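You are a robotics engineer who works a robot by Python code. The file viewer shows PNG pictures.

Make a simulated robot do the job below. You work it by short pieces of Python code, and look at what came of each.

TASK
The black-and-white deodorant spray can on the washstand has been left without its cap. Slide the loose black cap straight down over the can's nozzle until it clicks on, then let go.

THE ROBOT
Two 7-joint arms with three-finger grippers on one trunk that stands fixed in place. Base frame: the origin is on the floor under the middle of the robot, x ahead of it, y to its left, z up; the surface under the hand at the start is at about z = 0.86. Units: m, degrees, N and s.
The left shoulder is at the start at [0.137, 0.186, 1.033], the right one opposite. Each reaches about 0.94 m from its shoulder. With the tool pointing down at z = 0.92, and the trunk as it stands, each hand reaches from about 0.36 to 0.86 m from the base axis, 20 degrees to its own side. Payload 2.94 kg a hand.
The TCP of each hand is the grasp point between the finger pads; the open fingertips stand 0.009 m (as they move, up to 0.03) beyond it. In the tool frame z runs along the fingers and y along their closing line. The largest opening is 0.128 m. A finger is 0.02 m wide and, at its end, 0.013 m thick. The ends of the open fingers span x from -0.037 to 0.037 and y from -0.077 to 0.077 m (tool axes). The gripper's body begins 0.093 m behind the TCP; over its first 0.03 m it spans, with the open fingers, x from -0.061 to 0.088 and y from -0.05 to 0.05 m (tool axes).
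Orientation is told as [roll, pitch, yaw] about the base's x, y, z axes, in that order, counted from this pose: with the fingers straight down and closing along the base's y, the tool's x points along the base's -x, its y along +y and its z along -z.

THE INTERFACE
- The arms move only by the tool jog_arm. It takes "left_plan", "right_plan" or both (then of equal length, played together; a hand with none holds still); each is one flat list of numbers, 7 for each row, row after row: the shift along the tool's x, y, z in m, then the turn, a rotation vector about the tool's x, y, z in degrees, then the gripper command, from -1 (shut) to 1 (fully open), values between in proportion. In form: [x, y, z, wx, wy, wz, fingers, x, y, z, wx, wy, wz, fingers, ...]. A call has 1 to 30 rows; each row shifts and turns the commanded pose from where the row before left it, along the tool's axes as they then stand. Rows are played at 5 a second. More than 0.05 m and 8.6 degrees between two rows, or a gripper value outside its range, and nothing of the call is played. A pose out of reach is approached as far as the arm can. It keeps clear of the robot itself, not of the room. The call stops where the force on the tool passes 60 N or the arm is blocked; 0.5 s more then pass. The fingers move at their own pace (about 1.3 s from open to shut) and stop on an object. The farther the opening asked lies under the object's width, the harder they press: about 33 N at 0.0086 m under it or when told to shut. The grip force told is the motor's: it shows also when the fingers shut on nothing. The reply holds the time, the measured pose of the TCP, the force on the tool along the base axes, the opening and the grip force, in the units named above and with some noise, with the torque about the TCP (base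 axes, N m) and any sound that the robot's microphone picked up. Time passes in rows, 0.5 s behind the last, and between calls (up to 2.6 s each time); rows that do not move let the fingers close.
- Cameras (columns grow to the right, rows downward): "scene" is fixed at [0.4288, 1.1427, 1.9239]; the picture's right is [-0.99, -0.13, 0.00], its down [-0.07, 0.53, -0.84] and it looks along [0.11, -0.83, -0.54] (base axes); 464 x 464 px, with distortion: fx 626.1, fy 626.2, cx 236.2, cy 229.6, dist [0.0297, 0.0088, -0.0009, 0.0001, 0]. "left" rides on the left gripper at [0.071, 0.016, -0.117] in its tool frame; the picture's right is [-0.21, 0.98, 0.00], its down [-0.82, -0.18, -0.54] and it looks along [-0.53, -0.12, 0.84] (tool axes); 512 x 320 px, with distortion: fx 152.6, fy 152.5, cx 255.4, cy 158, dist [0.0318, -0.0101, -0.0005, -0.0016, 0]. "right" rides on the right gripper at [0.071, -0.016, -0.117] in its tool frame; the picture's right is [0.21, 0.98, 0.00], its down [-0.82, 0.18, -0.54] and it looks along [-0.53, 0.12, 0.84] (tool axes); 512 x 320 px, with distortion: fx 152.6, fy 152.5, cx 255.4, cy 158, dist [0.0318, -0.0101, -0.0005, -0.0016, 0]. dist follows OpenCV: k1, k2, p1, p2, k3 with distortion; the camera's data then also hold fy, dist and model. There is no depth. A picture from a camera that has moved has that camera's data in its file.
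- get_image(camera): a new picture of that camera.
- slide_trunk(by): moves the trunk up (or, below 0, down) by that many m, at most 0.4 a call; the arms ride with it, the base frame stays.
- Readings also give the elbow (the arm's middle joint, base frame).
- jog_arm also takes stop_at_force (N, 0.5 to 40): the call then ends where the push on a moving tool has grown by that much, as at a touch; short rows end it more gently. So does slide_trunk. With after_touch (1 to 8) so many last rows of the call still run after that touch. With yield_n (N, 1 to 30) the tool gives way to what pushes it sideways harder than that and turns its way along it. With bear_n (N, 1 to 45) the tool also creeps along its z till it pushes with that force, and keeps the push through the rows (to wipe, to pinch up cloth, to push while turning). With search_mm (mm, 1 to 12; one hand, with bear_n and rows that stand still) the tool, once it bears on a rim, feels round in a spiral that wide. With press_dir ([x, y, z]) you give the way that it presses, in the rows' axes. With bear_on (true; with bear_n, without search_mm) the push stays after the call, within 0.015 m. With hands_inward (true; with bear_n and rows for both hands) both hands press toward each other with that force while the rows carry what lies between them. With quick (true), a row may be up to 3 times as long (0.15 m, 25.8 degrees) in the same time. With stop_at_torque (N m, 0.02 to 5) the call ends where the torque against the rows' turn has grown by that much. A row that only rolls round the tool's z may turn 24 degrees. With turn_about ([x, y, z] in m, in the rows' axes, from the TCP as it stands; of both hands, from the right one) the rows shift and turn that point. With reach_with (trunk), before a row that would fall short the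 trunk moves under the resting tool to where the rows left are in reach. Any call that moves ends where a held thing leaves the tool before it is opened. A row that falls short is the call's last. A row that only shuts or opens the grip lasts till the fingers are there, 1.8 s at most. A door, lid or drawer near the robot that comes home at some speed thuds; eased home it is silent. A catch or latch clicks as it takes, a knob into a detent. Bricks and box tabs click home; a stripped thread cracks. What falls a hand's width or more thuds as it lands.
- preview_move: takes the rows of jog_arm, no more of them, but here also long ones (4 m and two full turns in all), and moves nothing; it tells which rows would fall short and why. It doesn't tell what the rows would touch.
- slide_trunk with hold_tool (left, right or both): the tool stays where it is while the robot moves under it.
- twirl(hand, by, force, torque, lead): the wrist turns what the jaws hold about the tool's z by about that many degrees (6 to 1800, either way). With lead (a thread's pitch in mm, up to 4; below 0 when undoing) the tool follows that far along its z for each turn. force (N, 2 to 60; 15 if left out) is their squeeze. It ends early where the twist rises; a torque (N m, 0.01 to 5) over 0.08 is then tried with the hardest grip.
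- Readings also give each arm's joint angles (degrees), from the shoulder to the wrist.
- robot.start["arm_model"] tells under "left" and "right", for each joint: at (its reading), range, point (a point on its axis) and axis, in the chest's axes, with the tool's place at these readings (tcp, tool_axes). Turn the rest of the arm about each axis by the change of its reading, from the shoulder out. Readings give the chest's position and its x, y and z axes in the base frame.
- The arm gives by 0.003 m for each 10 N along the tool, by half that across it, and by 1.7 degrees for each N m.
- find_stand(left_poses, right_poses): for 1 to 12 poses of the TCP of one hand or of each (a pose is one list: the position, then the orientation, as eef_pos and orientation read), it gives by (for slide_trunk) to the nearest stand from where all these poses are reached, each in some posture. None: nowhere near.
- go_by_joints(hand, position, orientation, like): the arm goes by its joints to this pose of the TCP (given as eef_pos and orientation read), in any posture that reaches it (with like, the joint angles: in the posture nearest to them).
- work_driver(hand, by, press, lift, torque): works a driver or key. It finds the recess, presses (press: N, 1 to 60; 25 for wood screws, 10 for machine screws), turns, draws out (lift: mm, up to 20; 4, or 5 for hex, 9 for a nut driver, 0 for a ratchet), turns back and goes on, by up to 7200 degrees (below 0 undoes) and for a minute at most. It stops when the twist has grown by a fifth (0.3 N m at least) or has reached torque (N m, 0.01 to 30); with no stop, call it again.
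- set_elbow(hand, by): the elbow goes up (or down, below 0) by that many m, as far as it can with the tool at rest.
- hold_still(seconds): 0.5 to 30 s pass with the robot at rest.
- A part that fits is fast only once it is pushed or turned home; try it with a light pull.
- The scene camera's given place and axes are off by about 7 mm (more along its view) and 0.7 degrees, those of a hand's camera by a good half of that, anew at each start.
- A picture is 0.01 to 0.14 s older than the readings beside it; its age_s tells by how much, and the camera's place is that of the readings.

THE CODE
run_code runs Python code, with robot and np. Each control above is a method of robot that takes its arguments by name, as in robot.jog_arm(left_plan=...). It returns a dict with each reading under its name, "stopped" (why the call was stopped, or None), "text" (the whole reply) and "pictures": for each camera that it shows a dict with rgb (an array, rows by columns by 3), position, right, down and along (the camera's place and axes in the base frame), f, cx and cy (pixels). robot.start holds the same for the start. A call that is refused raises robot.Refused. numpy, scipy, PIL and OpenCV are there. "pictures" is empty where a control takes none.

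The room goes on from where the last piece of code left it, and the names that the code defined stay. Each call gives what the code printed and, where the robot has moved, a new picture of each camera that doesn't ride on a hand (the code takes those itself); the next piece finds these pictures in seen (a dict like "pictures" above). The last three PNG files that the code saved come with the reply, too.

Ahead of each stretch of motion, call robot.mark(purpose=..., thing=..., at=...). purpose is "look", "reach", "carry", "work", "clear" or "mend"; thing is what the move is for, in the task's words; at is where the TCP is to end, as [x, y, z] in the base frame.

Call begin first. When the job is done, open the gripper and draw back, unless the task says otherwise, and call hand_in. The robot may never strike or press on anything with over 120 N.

Request:
begin()

```text
The code runs in /workdir/runs/start0.
clock: 0.0
left_eef_pos: [0.5536, 0.1437, 1.1514]
left_orientation: [0.0, 0.0, 0.0]
left_ft_force: [-0.5, 0.5, -0.1]
left_torque: [0.01, 0.0, -0.01]
left_opening: 0.1276
left_grasp_force: 0.0
left_joint angles: [164.5, 71.1, -83.2, 87.3, -57.1, 115.2, -121.9]
left_elbow: [0.3731, 0.3827, 1.2292]
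right_eef_pos: [0.454, -0.2815, 1.2148]
right_orientation: [0.0, 0.0, 0.1]
right_ft_force: [1.0, -0.1, -1.1]
right_torque: [0.0, 0.01, 0.02]
right_opening: 0.1281
right_grasp_force: 0.0
right_joint angles: [40.1, 143.4, 30.4, 82.5, 141.8, -115.2, 30.1]
right_elbow: [0.1885, -0.4126, 1.2863]
trunk travel left (down, up): [-0.217, 0.33]
chest position: [0.0912, 0.0003, 1.0184]
chest axes: [[0.7802, 0.0, -0.6255], [0.0, 1.0, 0.0], [0.6255, 0.0, 0.7802]]
at 0 s; pictures: scene
```

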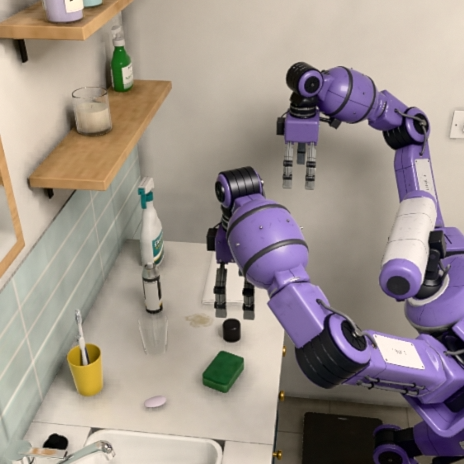

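```python
from PIL import Image
import cv2
print(robot.start.keys())
print(robot.start['arm_model'])
P={}
for c in ['scene','left','right']:
    r=robot.get_image(camera=c)
    print(r.keys())
    p=r['pictures'][c]; P[c]=p
    print({k:v for k,v in p.items() if k!='rgb'})
    im=Image.fromarray(p['rgb']); s=2.5 if c!='scene' else 2.5
    im.resize((int(im.width*s),int(im.height*s)),Image.LANCZOS).save(c+'.png')
```

```text
dict_keys(['stopped', 'text', 'clock', 'left_eef_pos', 'left_orientation', 'left_ft_force', 'left_torque', 'left_opening', 'left_grasp_force', 'left_joint angles', 'left_elbow', 'right_eef_pos', 'right_orientation', 'right_ft_force', 'right_torque', 'right_opening', 'right_grasp_force', 'right_joint angles', 'right_elbow', 'trunk travel left (down, up)', 'chest position', 'chest axes', 'pictures', 'arm_model'])
{'left': {'at': [164.47, 71.05, -83.16, 87.27, -57.13, 115.16, -121.93], 'range': [[-66.0, 170.0], [-23.0, 147.0], [-147.0, 147.0], [2.0, 144.0], [-164.0, 164.0], [-115.0, 115.0], [-172.0, 172.0]], 'point': [[0.02, 0.1256, 0.0], [0.0258, 0.1861, 0.0404], [0.043, 0.252, 0.1258], [0.0864, 0.3809, 0.3435], [0.1027, 0.3184, 0.435], [0.1273, 0.143, 0.5794], [0.1617, 0.143, 0.5365]], 'axis': [[0.0, -0.9553, -0.2955], [-0.9635, -0.0791, 0.2559], [-0.1579, -0.6037, -0.7815], [0.9824, -0.0159, -0.1862], [-0.1074, 0.7675, -0.632], [0.6616, 0.5297, 0.5307], [-0.626, 0.0006, 0.7798]], 'slides': [False, False, False, False, False, False, False], 'tcp': [0.2763, 0.1429, 0.3938], 'tool_axes': [[-0.7798, -0.0008, -0.626], [-0.0003, 1.0, -0.001], [0.626, -0.0006, -0.7798]]}, 'right': {'at': [40.1, 143.36, 30.36, 82.5, 141.8, -115.17, 30.13], 'range': [[-66.0, 170.0], [-23.0, 147.0], [-147.0, 147.0], [2.0, 144.0], [-164.0, 164.0], [-115.0, 115.0], [-172.0, 172.0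]], 'point': [[0.02, -0.1256, 0.0], [0.0339, -0.1971, 0.0048], [-0.0076, -0.2667, 0.078], [-0.0921, -0.4123, 0.2718], [-0.0685, -0.3855, 0.378], [0.0102, -0.2819, 0.5658], [0.0446, -0.2819, 0.5229]], 'axis': [[0.0, -0.9553, 0.2955], [-0.7649, -0.1904, -0.6154], [-0.3802, -0.6378, 0.6698], [-0.8353, 0.5477, 0.0475], [0.3442, 0.4536, 0.8221], [0.3912, -0.8652, 0.3136], [0.6261, 0.0005, -0.7797]], 'slides': [False, False, False, False, False, False, False], 'tcp': [0.1592, -0.2818, 0.3802], 'tool_axes': [[-0.7797, 0.0005, -0.6261], [0.0001, 1.0, 0.0007], [0.6261, 0.0005, -0.7797]]}}
dict_keys(['stopped', 'text', 'taken', 'pictures'])
{'position': array([0.4288, 1.1427, 1.9239]), 'right': array([-0.9914, -0.131 ,  0.    ]), 'down': array([-0.0707,  0.5349, -0.842 ]), 'along': array([ 0.1103, -0.8347, -0.5395]), 'f': 626.1, 'cx': 236.2, 'cy': 229.6, 'fy': 626.2, 'dist': array([ 0.0297,  0.0088, -0.0009,  0.0001,  0.    ]), 'model': 'radial', 'age_s': 0.042}
dict_keys(['stopped', 'text', 'taken', 'pictures'])
{'position': array([0.4818, 0.1595, 1.2685]), 'right': array([ 2.139e-01,  9.769e-01, -3.000e-04]), 'down': array([ 0.8212, -0.1796,  0.5416]), 'along': array([ 0.529 , -0.116 , -0.8407]), 'f': 152.6, 'cx': 255.4, 'cy': 158.0, 'fy': 152.5, 'dist': array([ 0.0318, -0.0101, -0.0005, -0.0016,  0.    ]), 'model': 'radial', 'age_s': 0.024}
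dict_keys(['stopped', 'text', 'taken', 'pictures'])
{'position': array([ 0.3837, -0.2977,  1.3329]), 'right': array([-0.2143,  0.9768,  0.0012]), 'down': array([0.8214, 0.1795, 0.5413]), 'along': array([ 0.5286,  0.117 , -0.8408]), 'f': 152.6, 'cx': 255.4, 'cy': 158.0, 'fy': 152.5, 'dist': array([ 0.0318, -0.0101, -0.0005, -0.0016,  0.    ]), 'model': 'radial', 'age_s': 0.015}
at 0 s; pictures: scene.png, left.png, right.png
```

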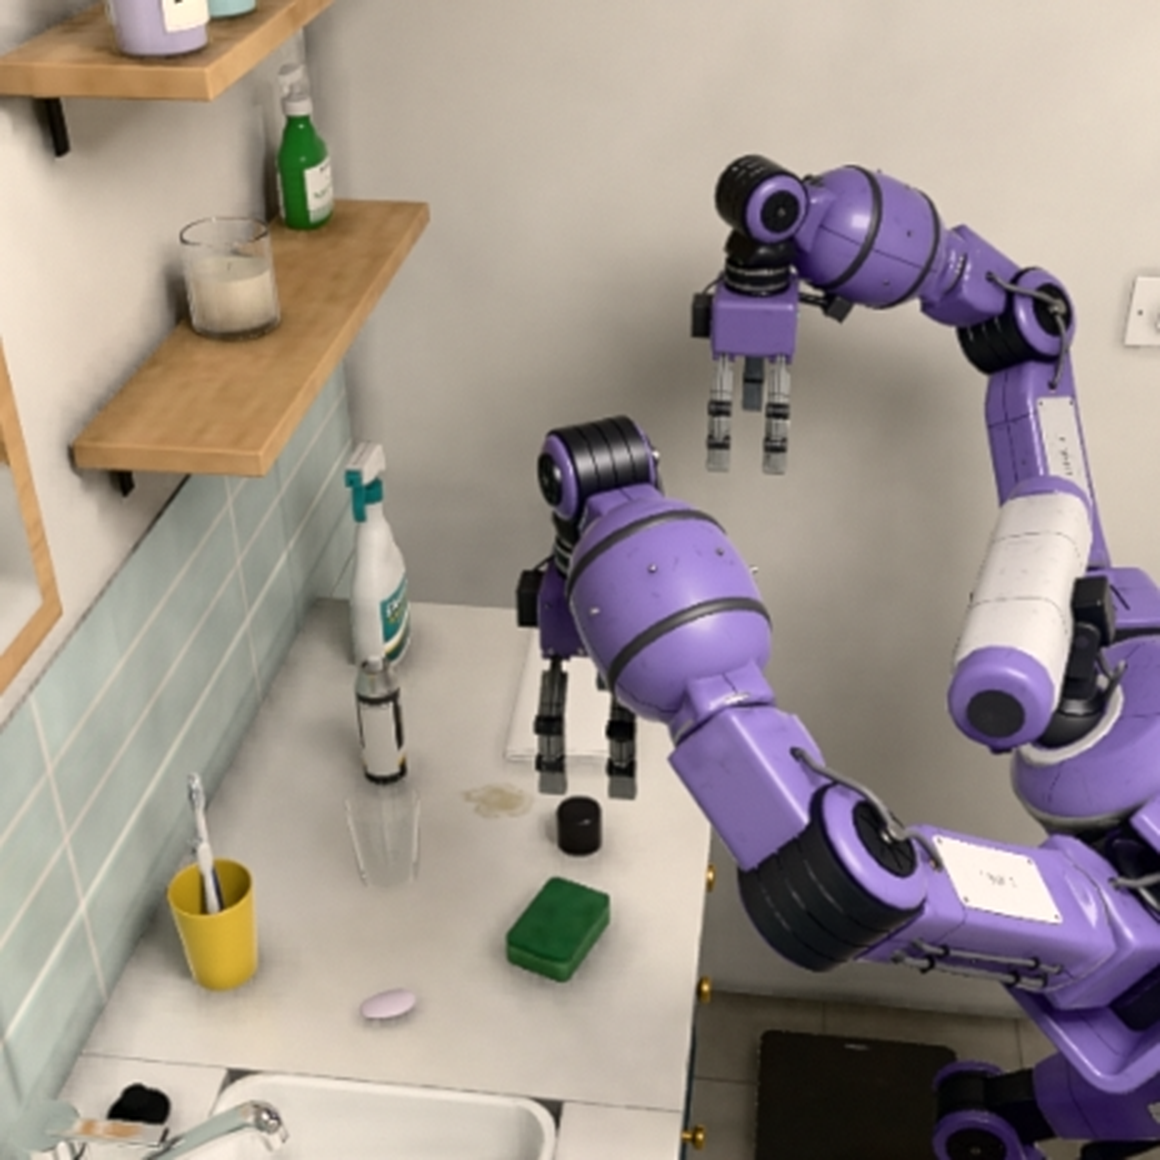

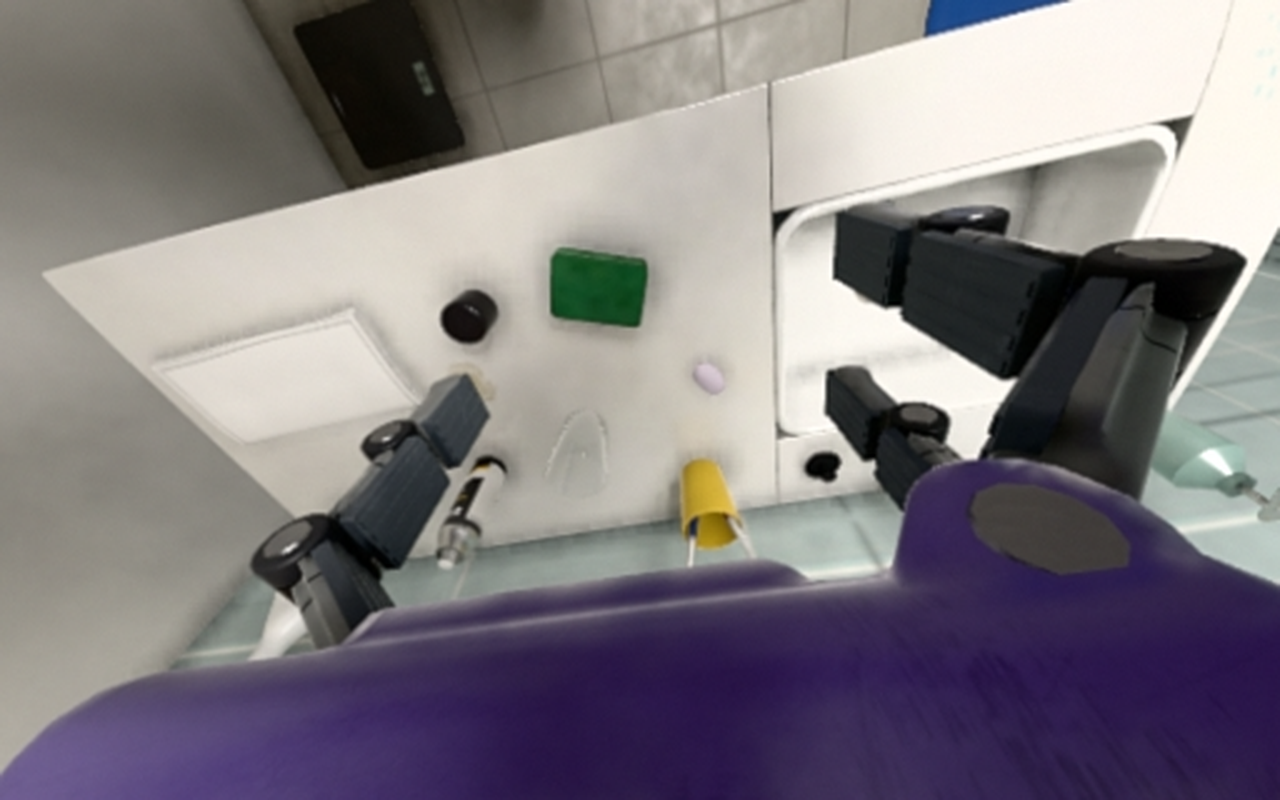

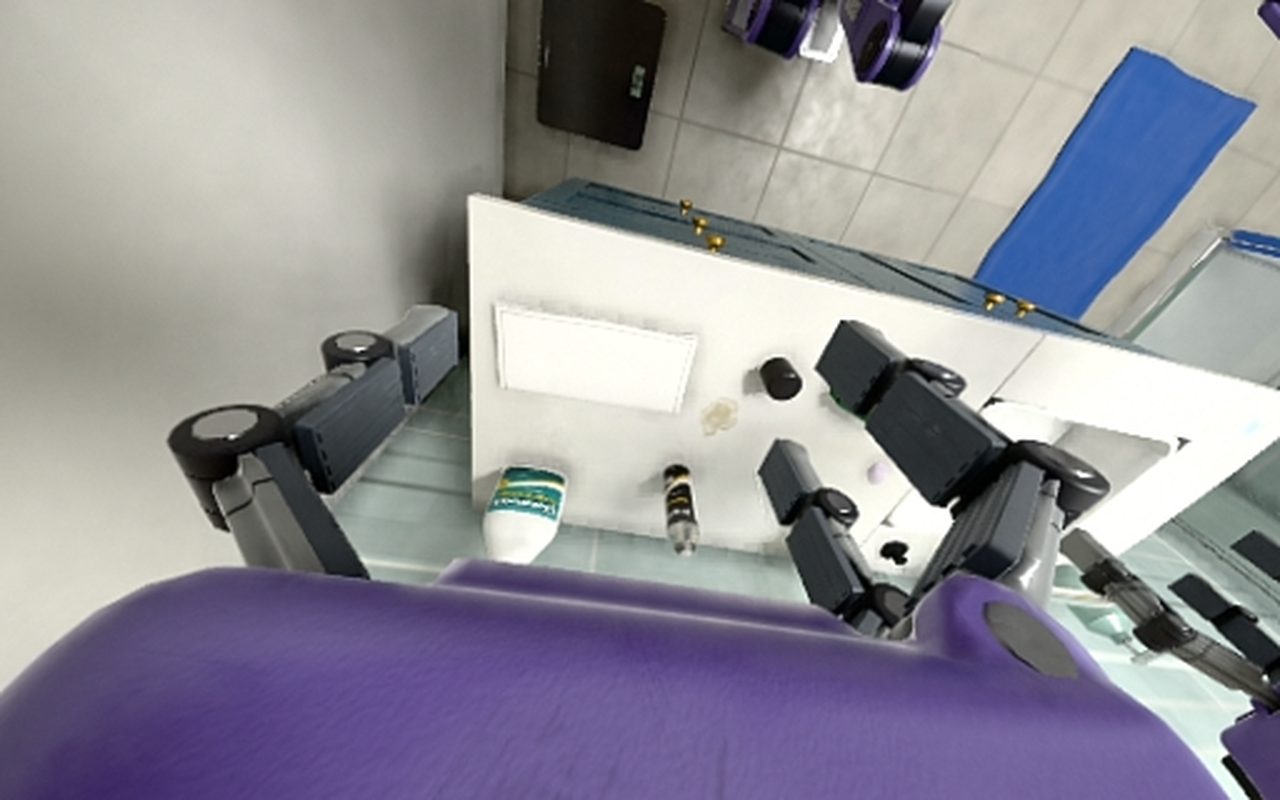

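```python
def grab(c,n=6):
    ps=[robot.get_image(camera=c)['pictures'][c] for i in range(n)]
    p=dict(ps[-1]); p['rgb']=np.mean([q['rgb'].astype(float) for q in ps],0)
    for k in ['position','right','down','along']:
        p[k]=np.mean([q[k] for q in ps],0)
    return p
from PIL import ImageDraw
def crop(p,x0,y0,x1,y1,s=10,gamma=1.0,pts=None,lines=None,grid=10):
    a=np.clip(p['rgb'],0,255)/255.
    a=(a**gamma*255).astype(np.uint8)
    im=Image.fromarray(a).crop((x0,y0,x1,y1)).resize(((x1-x0)*s,(y1-y0)*s),Image.BICUBIC)
    d=ImageDraw.Draw(im)
    for x in range(x0,x1):
        if x%grid==0:
            X=(x-x0+.5)*s; d.line([X,0,X,8],fill='red'); d.text((X+2,8),str(x),fill='red')
    for y in range(y0,y1):
        if y%grid==0:
            Y=(y-y0+.5)*s; d.line([0,Y,8,Y],fill='red'); d.text((10,Y-4),str(y),fill='red')
    if pts is not None:
        for u,v in pts:
            X=(u-x0+.5)*s;Y=(v-y0+.5)*s; d.ellipse([X-1,Y-1,X+1,Y+1],fill='red')
    if lines is not None:
        for L in lines:
            d.line([((u-x0+.5)*s,(v-y0+.5)*s) for u,v in L],fill=(255,0,0),width=1)
    return im
def K(p): return np.array([[p['f'],0,p['cx']],[0,p['fy'],p['cy']],[0,0,1]])
def Rm(p): return np.array([p['right'],p['down'],p['along']])
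def ray(p,u,v):
    n=cv2.undistortPoints(np.array([[[u,v]]],float),K(p),np.array(p['dist']))[0,0]
    d=Rm(p).T@np.array([n[0],n[1],1]); return d/np.linalg.norm(d)
def proj(p,X):
    X=np.atleast_2d(X).astype(float); c=(X-p['position'])@Rm(p).T
    return cv2.projectPoints(c,np.zeros(3),np.zeros(3),K(p),np.array(p['dist']))[0][:,0]
def onz(p,u,v,z):
    d=ray(p,u,v); return p['position']+d*(z-p['position'][2])/d[2]
def tri(obs):
    A=np.zeros((3,3));b=np.zeros(3)
    for p,u,v in obs:
        d=ray(p,u,v);M=np.eye(3)-np.outer(d,d);A+=M;b+=M@p['position']
    X=np.linalg.solve(A,b)
    return X,[ (proj(p,X)[0]-[u,v]).round(2) for p,u,v in obs]
P={c:grab(c) for c in ['scene','left','right']}
crop(P['scene'],130,250,255,360,9).save('a.png')
crop(P['left'],160,105,250,240,8).save('b.png')
crop(P['right'],250,130,340,235,10).save('c.png')
```

```text
at 0 s; pictures: a.png, b.png, c.png
```

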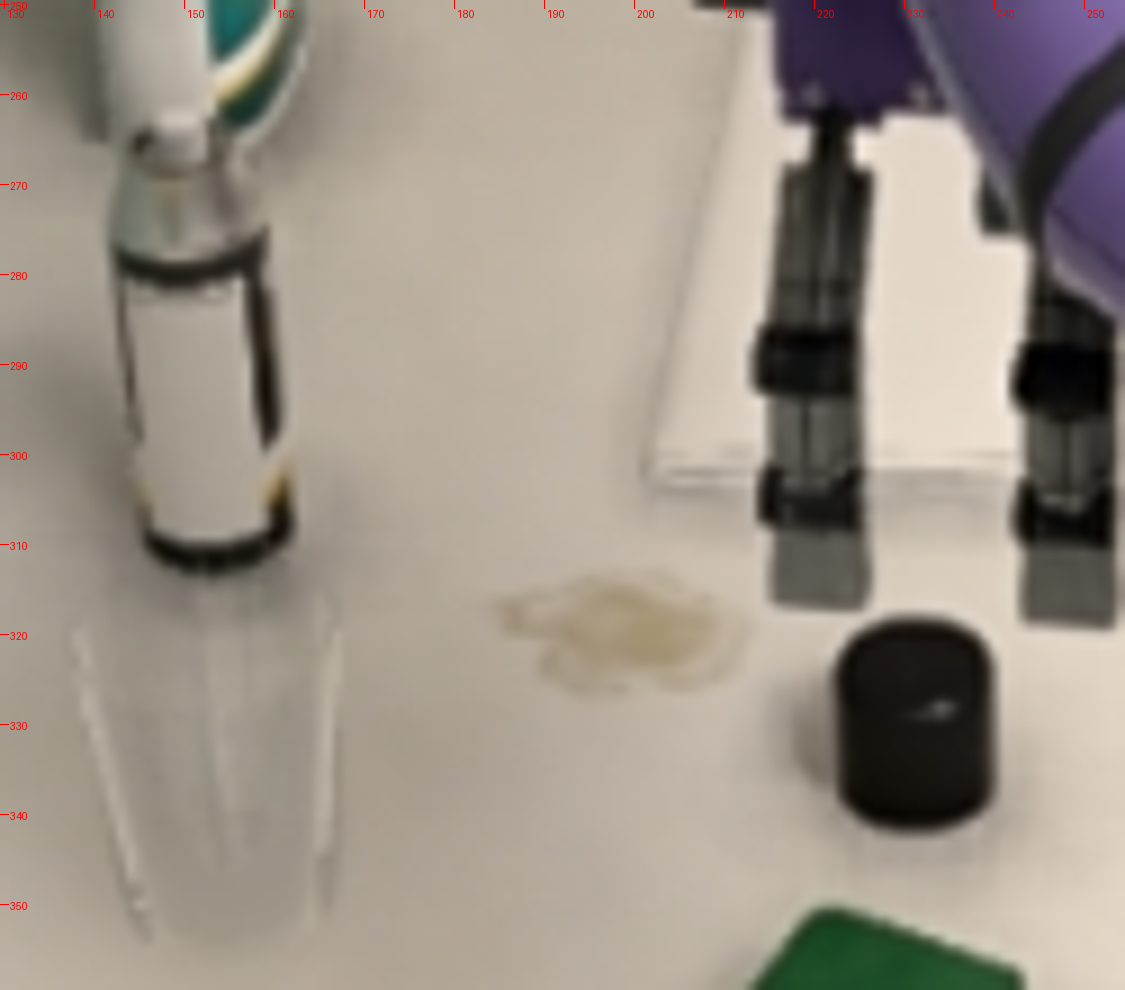

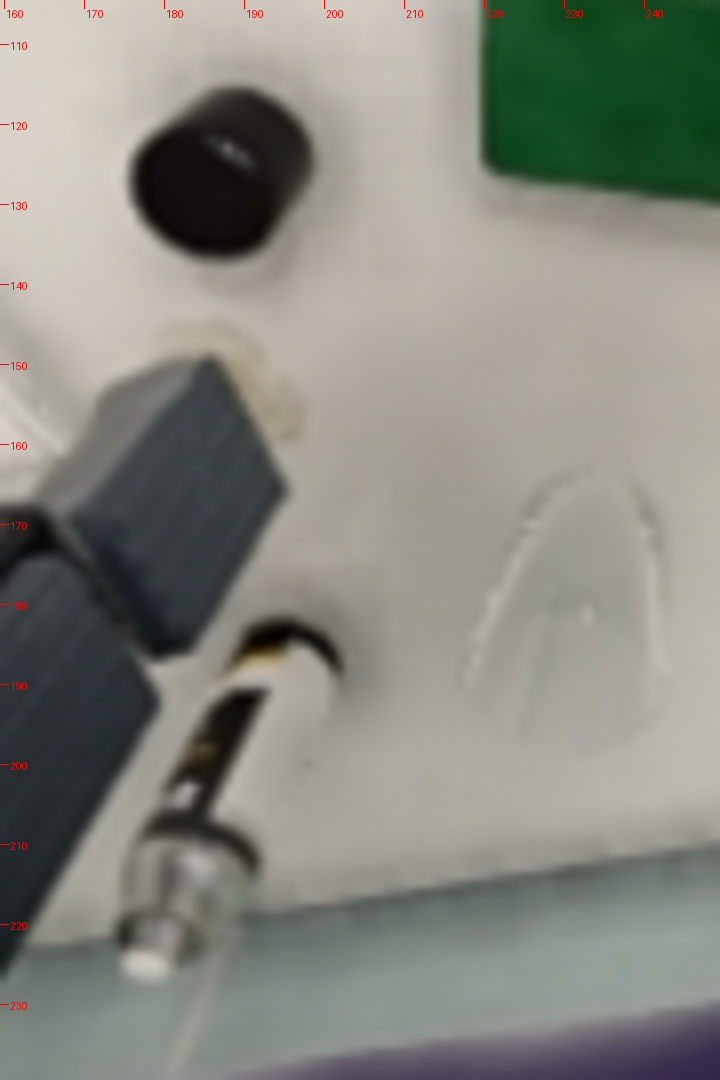

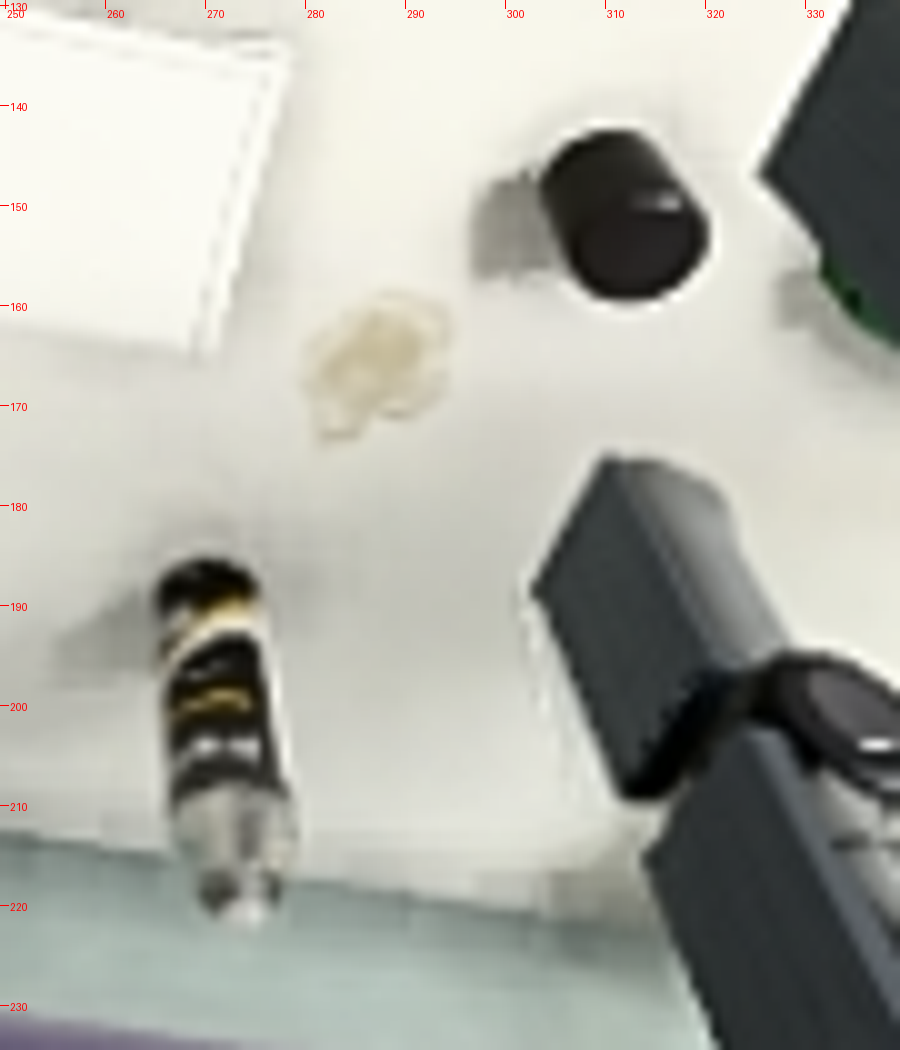

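```python
S,L,R=P['scene'],P['left'],P['right']
np.set_printoptions(precision=4,suppress=True)
print('cap mid',tri([(S,231.2,329.8),(L,187.1,126),(R,311.8,151)]))
print('cap top',tri([(S,231.2,324),(L,184.8,129.3),(R,313.3,153.8)]))
print('nozzle top',tri([(S,148.8,263.5),(L,177.6,224.8),(R,273.8,220.6)]))
print('can base',tri([(S,153.7,307.5),(L,195,188),(R,270,189.3)]))
print('soap',tri([(S,155.3,401.7),(L,283.3,150),(R,351,189)]))
print('stain',tri([(S,200,319.5),(R,287,165.3)]))
print('glass base',tri([(S,155,348),(L,233.5,170)]))
print('glass top',tri([(S,152.5,319),(L,230,190)]))
print('corner', tri([(L,17.5,109),(R,187,77.5)]))
for uv in [(126,239.5),(35,421),(284,333),(273,442)]: print(uv,onz(S,*uv,0.86))
print('spray', onz(S,152,262,.86),onz(R,211,193,.86))
for z in [1.2,1.25,1.3,1.35]:
    print(z,[onz(S,*uv,z) for uv in [(30,178),(105,182),(171,81.5),(134,80)]])
```

```text
cap mid (array([ 0.5987, -0.0478,  0.8638]), [array([ 0.08, -3.82]), array([4.21, 0.97]), array([-0.17, -2.26])])
cap top (array([ 0.5994, -0.0481,  0.8826]), [array([-0.24, -3.81]), array([4.05, 0.57]), array([-0.14, -2.19])])
nozzle top (array([ 0.8255, -0.133 ,  0.9958]), [array([-0.63, -6.26]), array([ 4.06, -1.93]), array([ 0.37, -2.64])])
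can base (array([ 0.8258, -0.1351,  0.8456]), [array([-1.24, -5.21]), array([ 2.85, -1.46]), array([ 0.03, -1.68])])
soap (array([0.7408, 0.1983, 0.8484]), [array([-2.13, -2.92]), array([1.47, 1.17]), array([ 0.22, -2.76])])
stain (array([ 0.6947, -0.0978,  0.8367]), [array([-2.13, -1.49]), array([ 0.71, -1.57])])
glass base (array([0.7868, 0.0134, 0.8282]), [array([-1.25, -1.56]), array([ 0.35, -1.37])])
glass top (array([0.785 , 0.0169, 0.9287]), [array([-1.3 , -2.36]), array([ 0.8 , -2.09])])
corner (array([ 0.4633, -0.4687,  0.859 ]), [array([0.56, 1.23]), array([ 0.29, -1.18])])
(126, 239.5) [ 0.9744 -0.403   0.86  ]
(35, 421) [0.9713 0.3001 0.86  ]
(284, 333) [ 0.4649 -0.0434  0.86  ]
(273, 442) [0.4653 0.289  0.86  ]
spray [ 0.8666 -0.2977  0.86  ] [ 0.8967 -0.3798  0.86  ]
1.2 [array([ 1.1081, -0.143 ,  1.2   ]), array([ 0.9205, -0.1477,  1.2   ]), array([ 0.9172, -0.8689,  1.2   ]), array([ 1.0449, -0.8662,  1.2   ])]
1.25 [array([ 1.0612, -0.0542,  1.25  ]), array([ 0.8866, -0.0586,  1.25  ]), array([ 0.8834, -0.7299,  1.25  ]), array([ 1.0023, -0.7275,  1.25  ])]
1.3 [array([1.0142, 0.0346, 1.3   ]), array([0.8526, 0.0305, 1.3   ]), array([ 0.8497, -0.591 ,  1.3   ]), array([ 0.9598, -0.5887,  1.3   ])]
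1.35 [array([0.9673, 0.1234, 1.35  ]), array([0.8186, 0.1197, 1.35  ]), array([ 0.816, -0.452,  1.35 ]), array([ 0.9172, -0.4499,  1.35  ])]
at 0 s; pictures: none, as the robot has not moved
```

```python
print('cap mid',tri([(L,187.1,126),(R,311.8,151)]))
print('cap top',tri([(L,184.8,129.3),(R,313.3,153.8)]))
print('nozzle top',tri([(L,177.6,224.8),(R,273.8,220.6)]))
print('can base',tri([(L,195,188),(R,270,189.3)]))
print('soap',tri([(L,283.3,150),(R,351,189)]))
crop(S,20,220,300,464,5,grid=20).save('a.png')
crop(L,0,20,360,250,4,grid=20).save('b.png')
crop(R,170,60,450,250,5,grid=20).save('c.png')
```

```text
cap mid (array([ 0.5946, -0.0516,  0.8787]), [array([0.26, 1.9 ]), array([ 0.63, -1.34])])
cap top (array([ 0.5961, -0.0518,  0.8961]), [array([0.23, 1.67]), array([ 0.54, -1.18])])
nozzle top (array([ 0.8196, -0.137 ,  1.0079]), [array([-0.07,  0.93]), array([ 0.07, -0.76])])
can base (array([ 0.8195, -0.138 ,  0.8609]), [array([0.02, 0.36]), array([ 0.07, -0.31])])
soap (array([0.7383, 0.1927, 0.8585]), [array([0.09, 2.45]), array([ 0.61, -1.73])])
at 0 s; pictures: a.png, b.png, c.png
```

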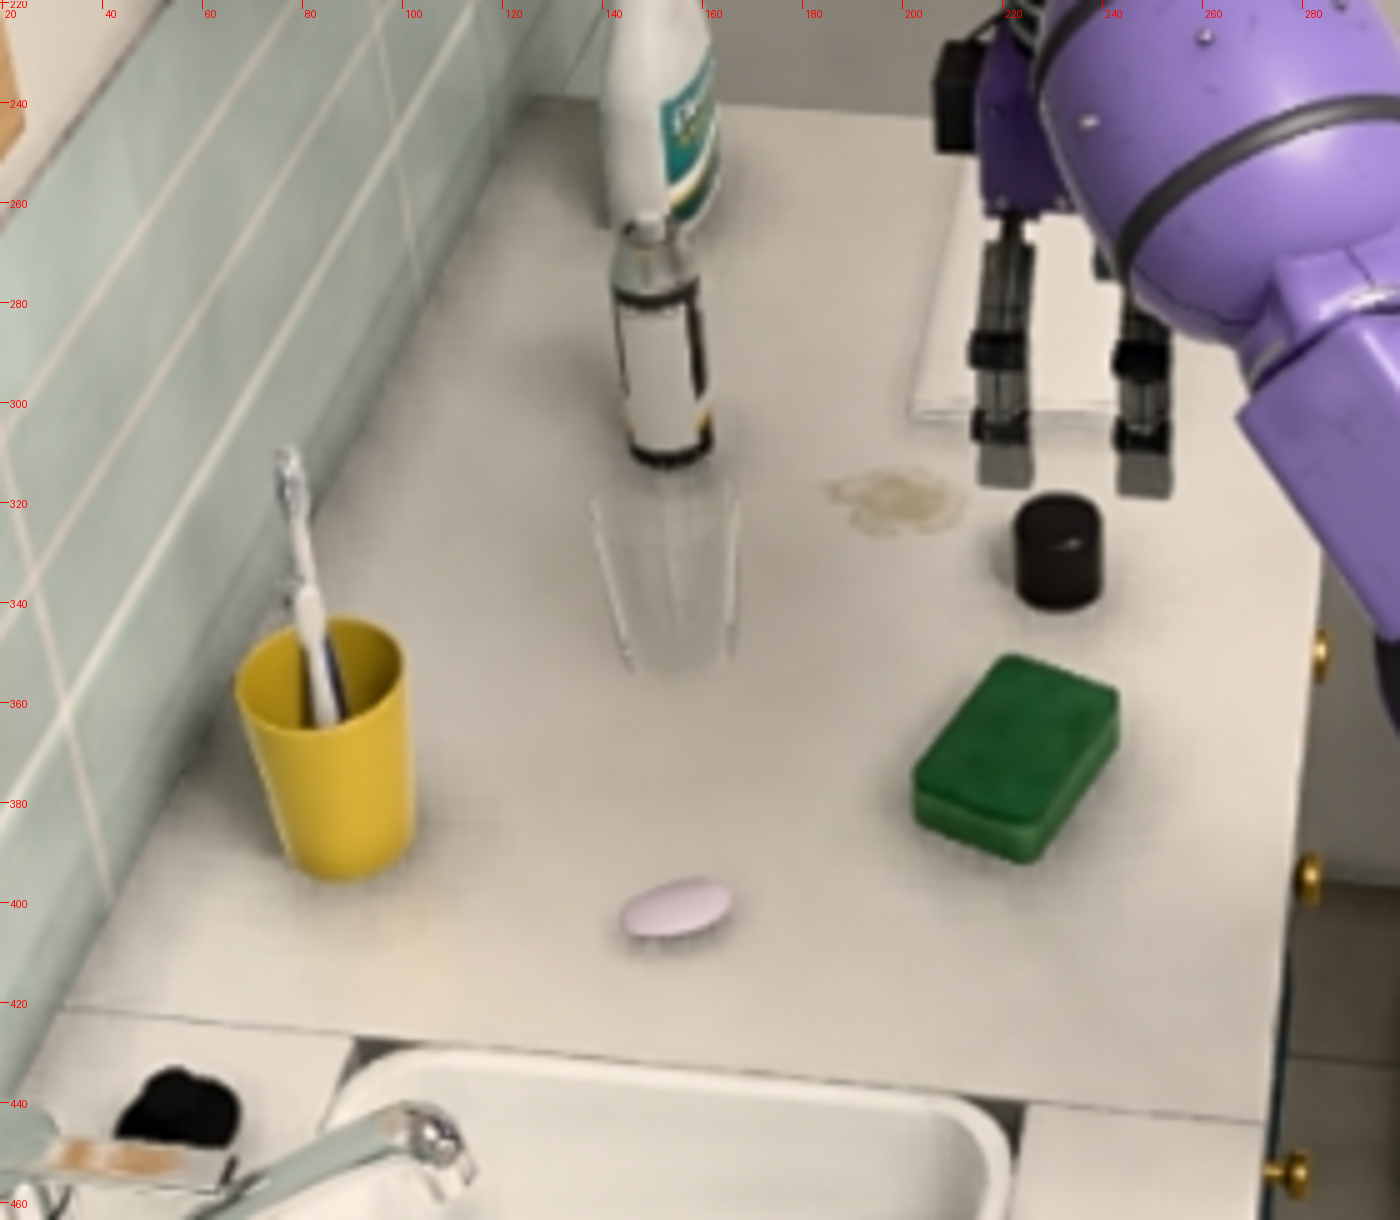

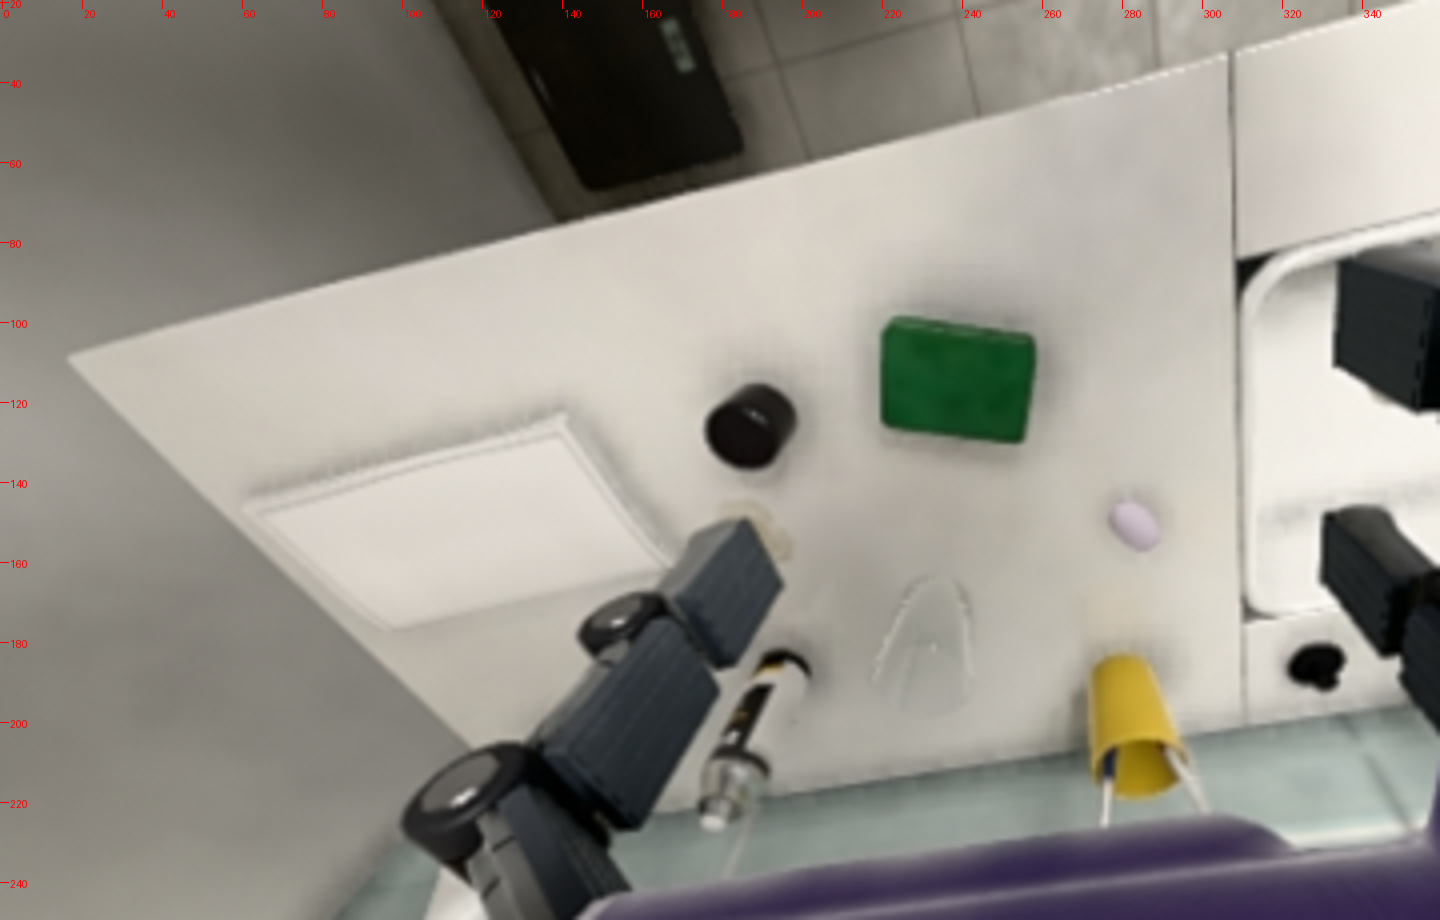

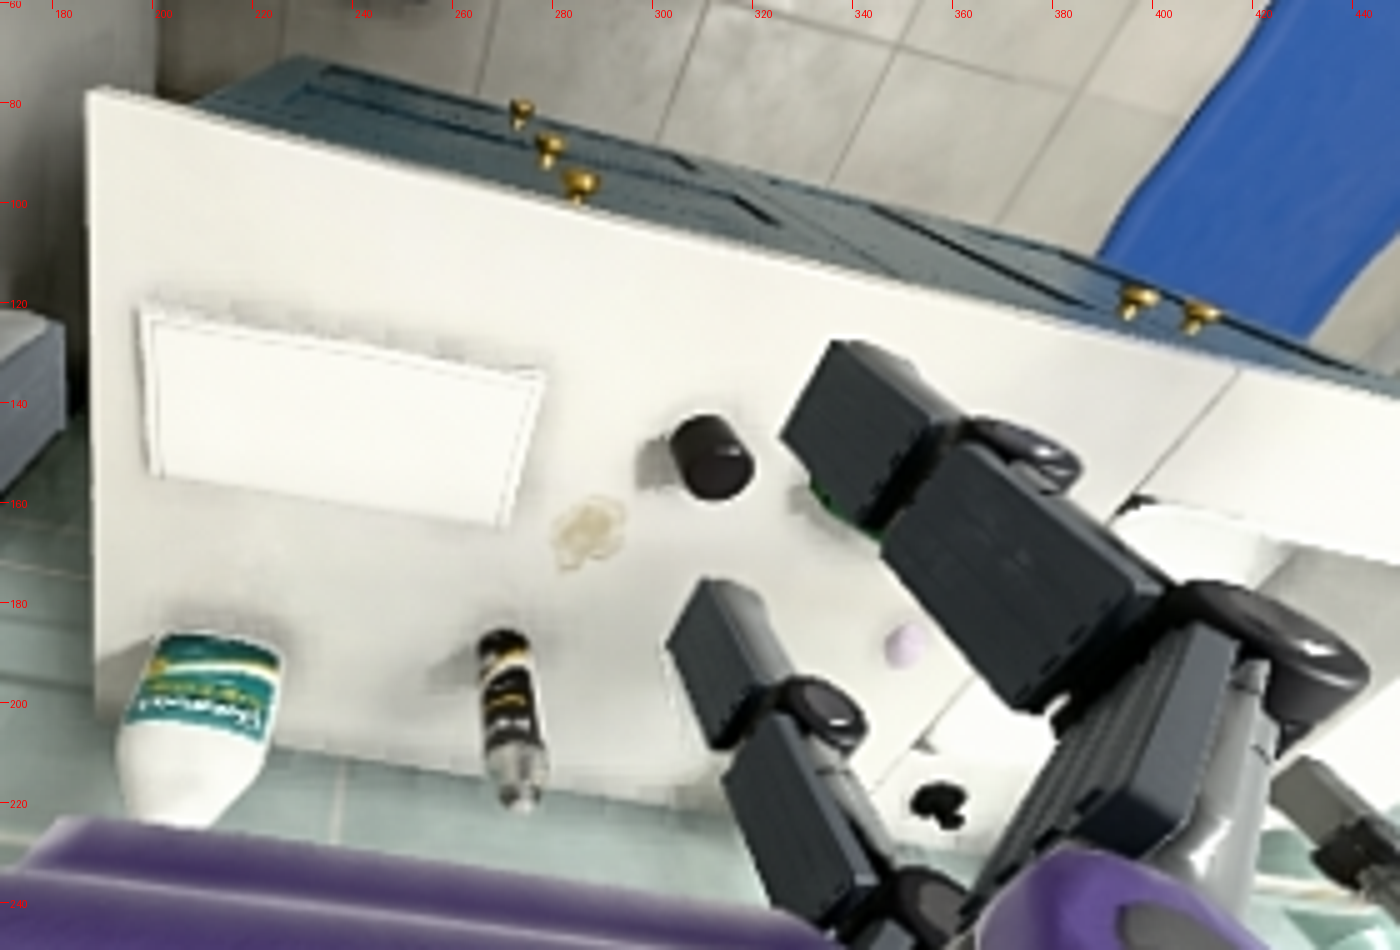

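```python
for pit in [0,-5,-10,-15,-20,-30]:
    r=robot.find_stand(right_poses=[[0.595,-0.055,0.895,0,pit,0],[0.82,-0.14,1.055,0,pit,0],[0.82,-0.14,0.99,0,pit,0]])
    print(pit,r['text'])
r=robot.find_stand(left_poses=[[0.595,-0.055,0.895,0,0,0],[0.82,-0.14,1.055,0,0,0],[0.82,-0.14,0.99,0,0,0]]);print(r)
crop(S,0,60,190,260,6,grid=10).save('a.png')
crop(S,265,50,400,200,8,grid=10).save('b.png')
crop(S,195,155,320,330,7,grid=10).save('c.png')
```

```text
0 by: None
-5 by: None
-10 by: None
-15 by: None
-20 by: None
-30 by: 0.2
{'stopped': None, 'text': 'by: None', 'by': None, 'pictures': {}}
at 0 s; pictures: scene, a.png, b.png, c.png
```

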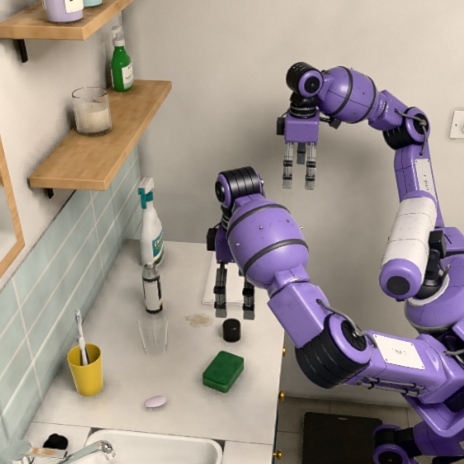

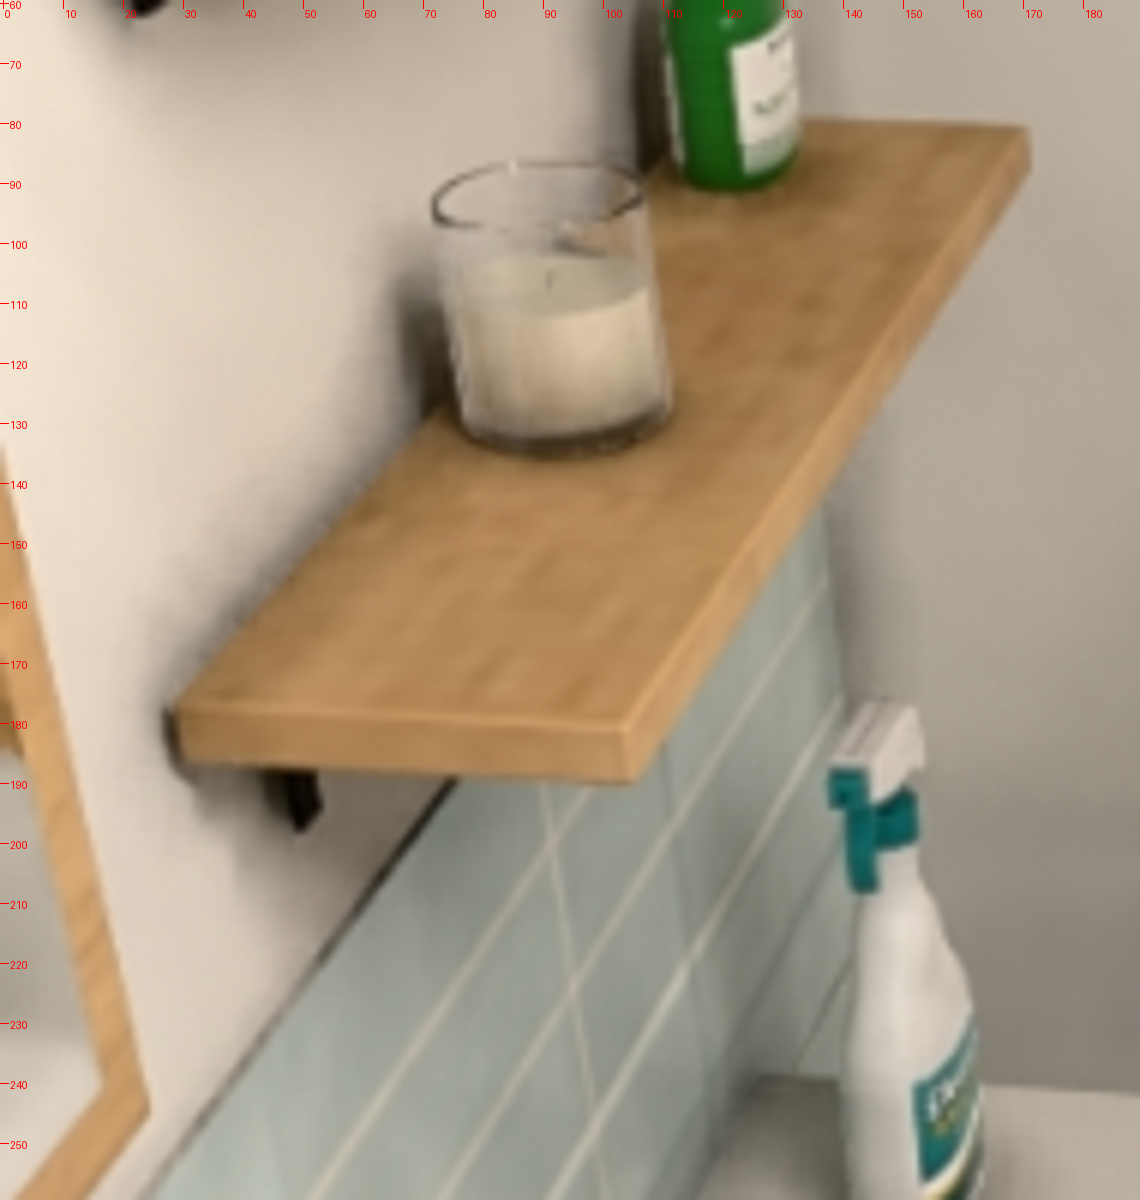

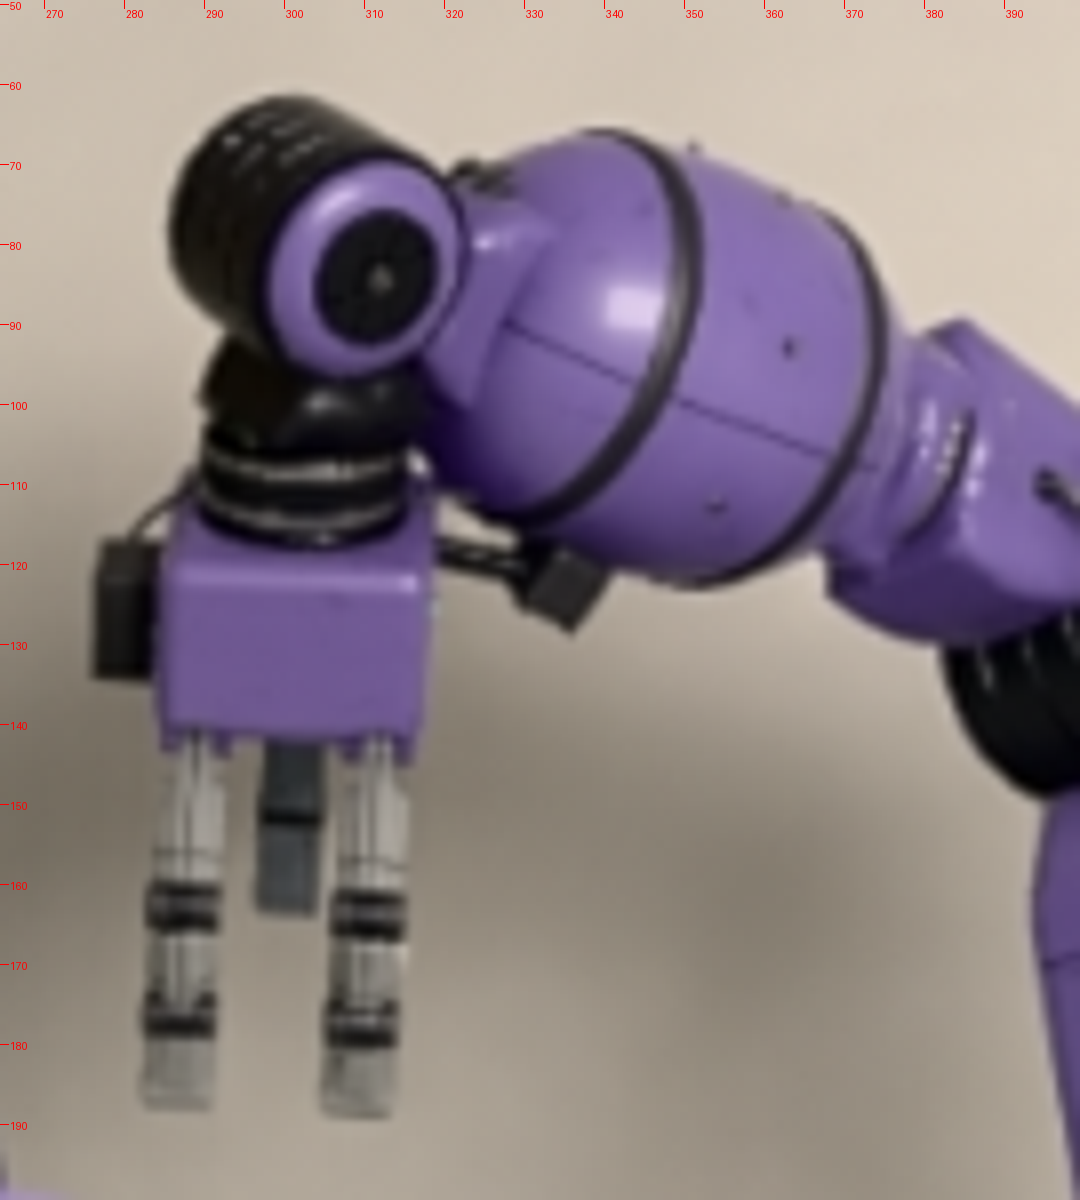

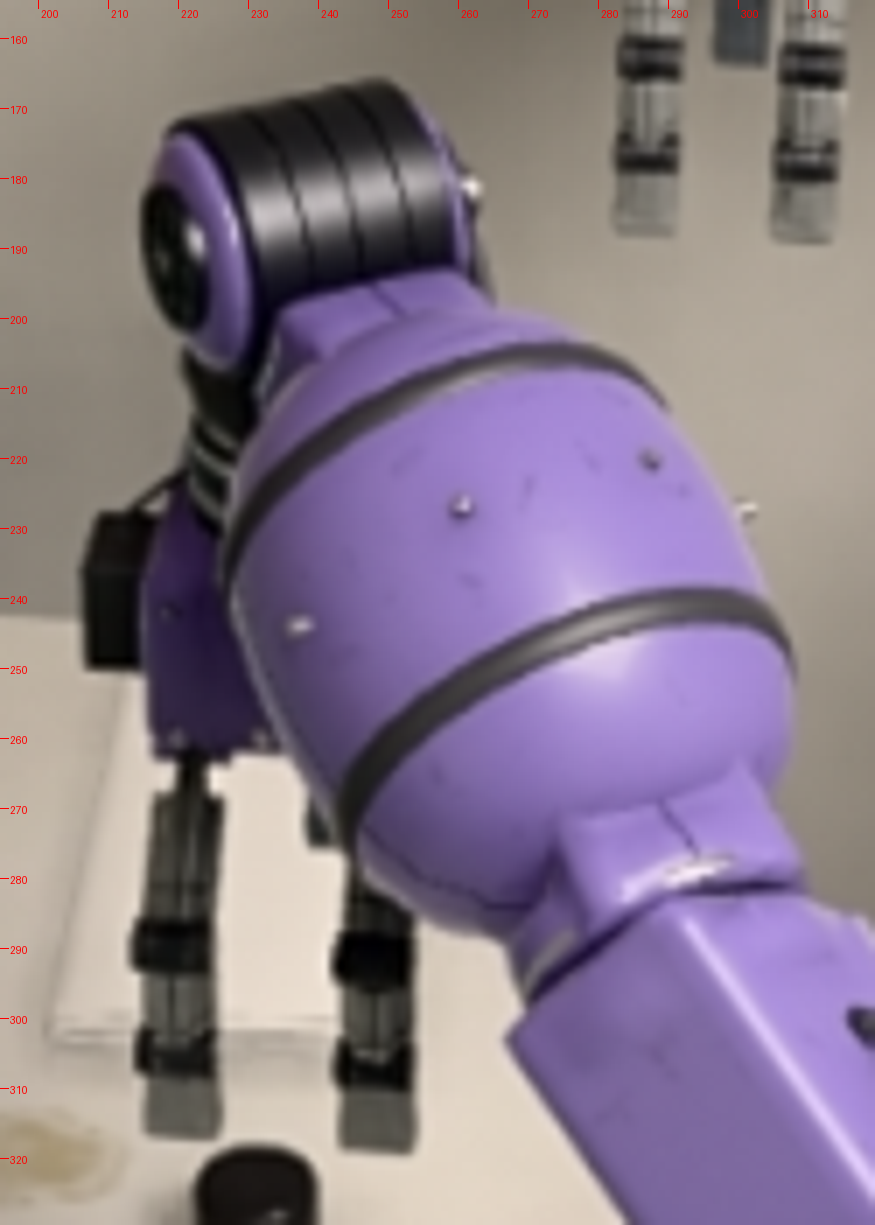

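```python
for pit in [0,-5,-10,-15,-20,-25,-30,-40,-50,-60,-75,-90]:
    out=[]
    for pos in [[0.595,-0.055,0.895],[0.82,-0.14,1.05],[0.82,-0.14,1.0],[0.82,-0.14,0.92]]:
        r=robot.find_stand(right_poses=[pos+[0,pit,0]]); out.append(r['by'])
    print(pit,out)
```

```text
0 [0.2, None, None, None]
-5 [0.1, None, None, None]
-10 [0.1, None, None, None]
-15 [0.1, None, None, None]
-20 [0.1, None, 0.2, 0.2]
-25 [-0.1, 0.2, 0.2, 0.1]
-30 [-0.1, 0.2, 0.2, 0.1]
-40 [-0.1, 0.2, 0.1, 0.1]
-50 [0.0, 0.1, 0.1, 0.0]
-60 [0.0, 0.0, 0.0, 0.0]
-75 [0.0, 0.0, 0.0, 0.0]
-90 [0.0, 0.0, 0.0, 0.0]
at 0 s; pictures: scene
```

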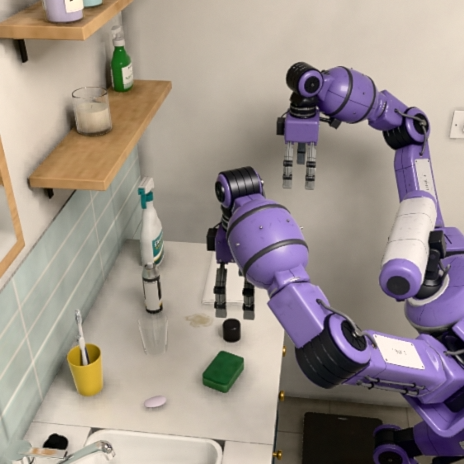

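```python
from scipy.spatial.transform import Rotation as Rot, Slerp
R0=np.diag([-1.,1,-1])
def ori2R(o): return Rot.from_euler('xyz',o,degrees=True).as_matrix()@R0
def R2ori(Rt): return Rot.from_matrix(Rt@R0.T).as_euler('xyz',degrees=True)
def rows_from(p0,Ra,poses):
    out=[];p=np.array(p0,float);Rc=Ra
    for q,Rq,g in poses:
        out+= list(Rc.T@(np.array(q)-p))+list(Rot.from_matrix(Rc.T@Rq).as_rotvec(degrees=True))+[g]
        p=np.array(q,float);Rc=Rq
    return [float(x) for x in out]
st=robot.start
p0=np.array(st['right_eef_pos']);Ra=ori2R(st['right_orientation'])
for pit in [0,-10,-20,-30,-45]:
    Rq=ori2R([0,pit,0])
    r=robot.preview_move(right_plan=rows_from(p0,Ra,[([0.595,-0.055,0.98],Rq,1),([0.595,-0.055,0.895],Rq,1),([0.65,-0.08,1.05],Rq,1),([0.82,-0.14,1.05],Rq,1),([0.82,-0.14,1.0],Rq,1)]))
    print(pit,r['text'])
```

```text
0 right hand would fall short: row 1, 2, 3, 4, 5 (row 1: joint 2 at its end (1 is at the shoulder); short by 0.088 m and 0.0 degrees; no clear posture reaches the last pose from here; with reach_with the robot looks for a place from which the rows are in reach)
-10 right hand would fall short: row 1, 2, 3, 4, 5 (row 1: joint 2 at its end (1 is at the shoulder); short by 0.057 m and 1.0 degrees; no clear posture reaches the last pose from here; with reach_with the robot looks for a place from which the rows are in reach)
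-20 right hand would fall short: row 1, 2, 3, 4, 5 (row 1: joint 2 at its end (1 is at the shoulder); short by 0.027 m and 1.0 degrees; the last pose is in reach with the trunk moved by 0.2 m; with reach_with the robot looks for a place from which the rows are in reach)
-30 right hand would fall short: row 2, 3, 4, 5 (row 2: joint 2 at its end (1 is at the shoulder); short by 0.064 m and 0.0 degrees; the last pose is in reach with the trunk moved by 0.15 m; with reach_with the robot looks for a place from which the rows are in reach)
-45 right hand would fall short: row 4, 5 (row 4: joint 2 at its end (1 is at the shoulder); short by 0.082 m and 0.0 degrees; the last pose is in reach with the trunk moved by 0.1 m; with reach_with the robot looks for a place from which the rows are in reach)
at 0 s; pictures: scene
```

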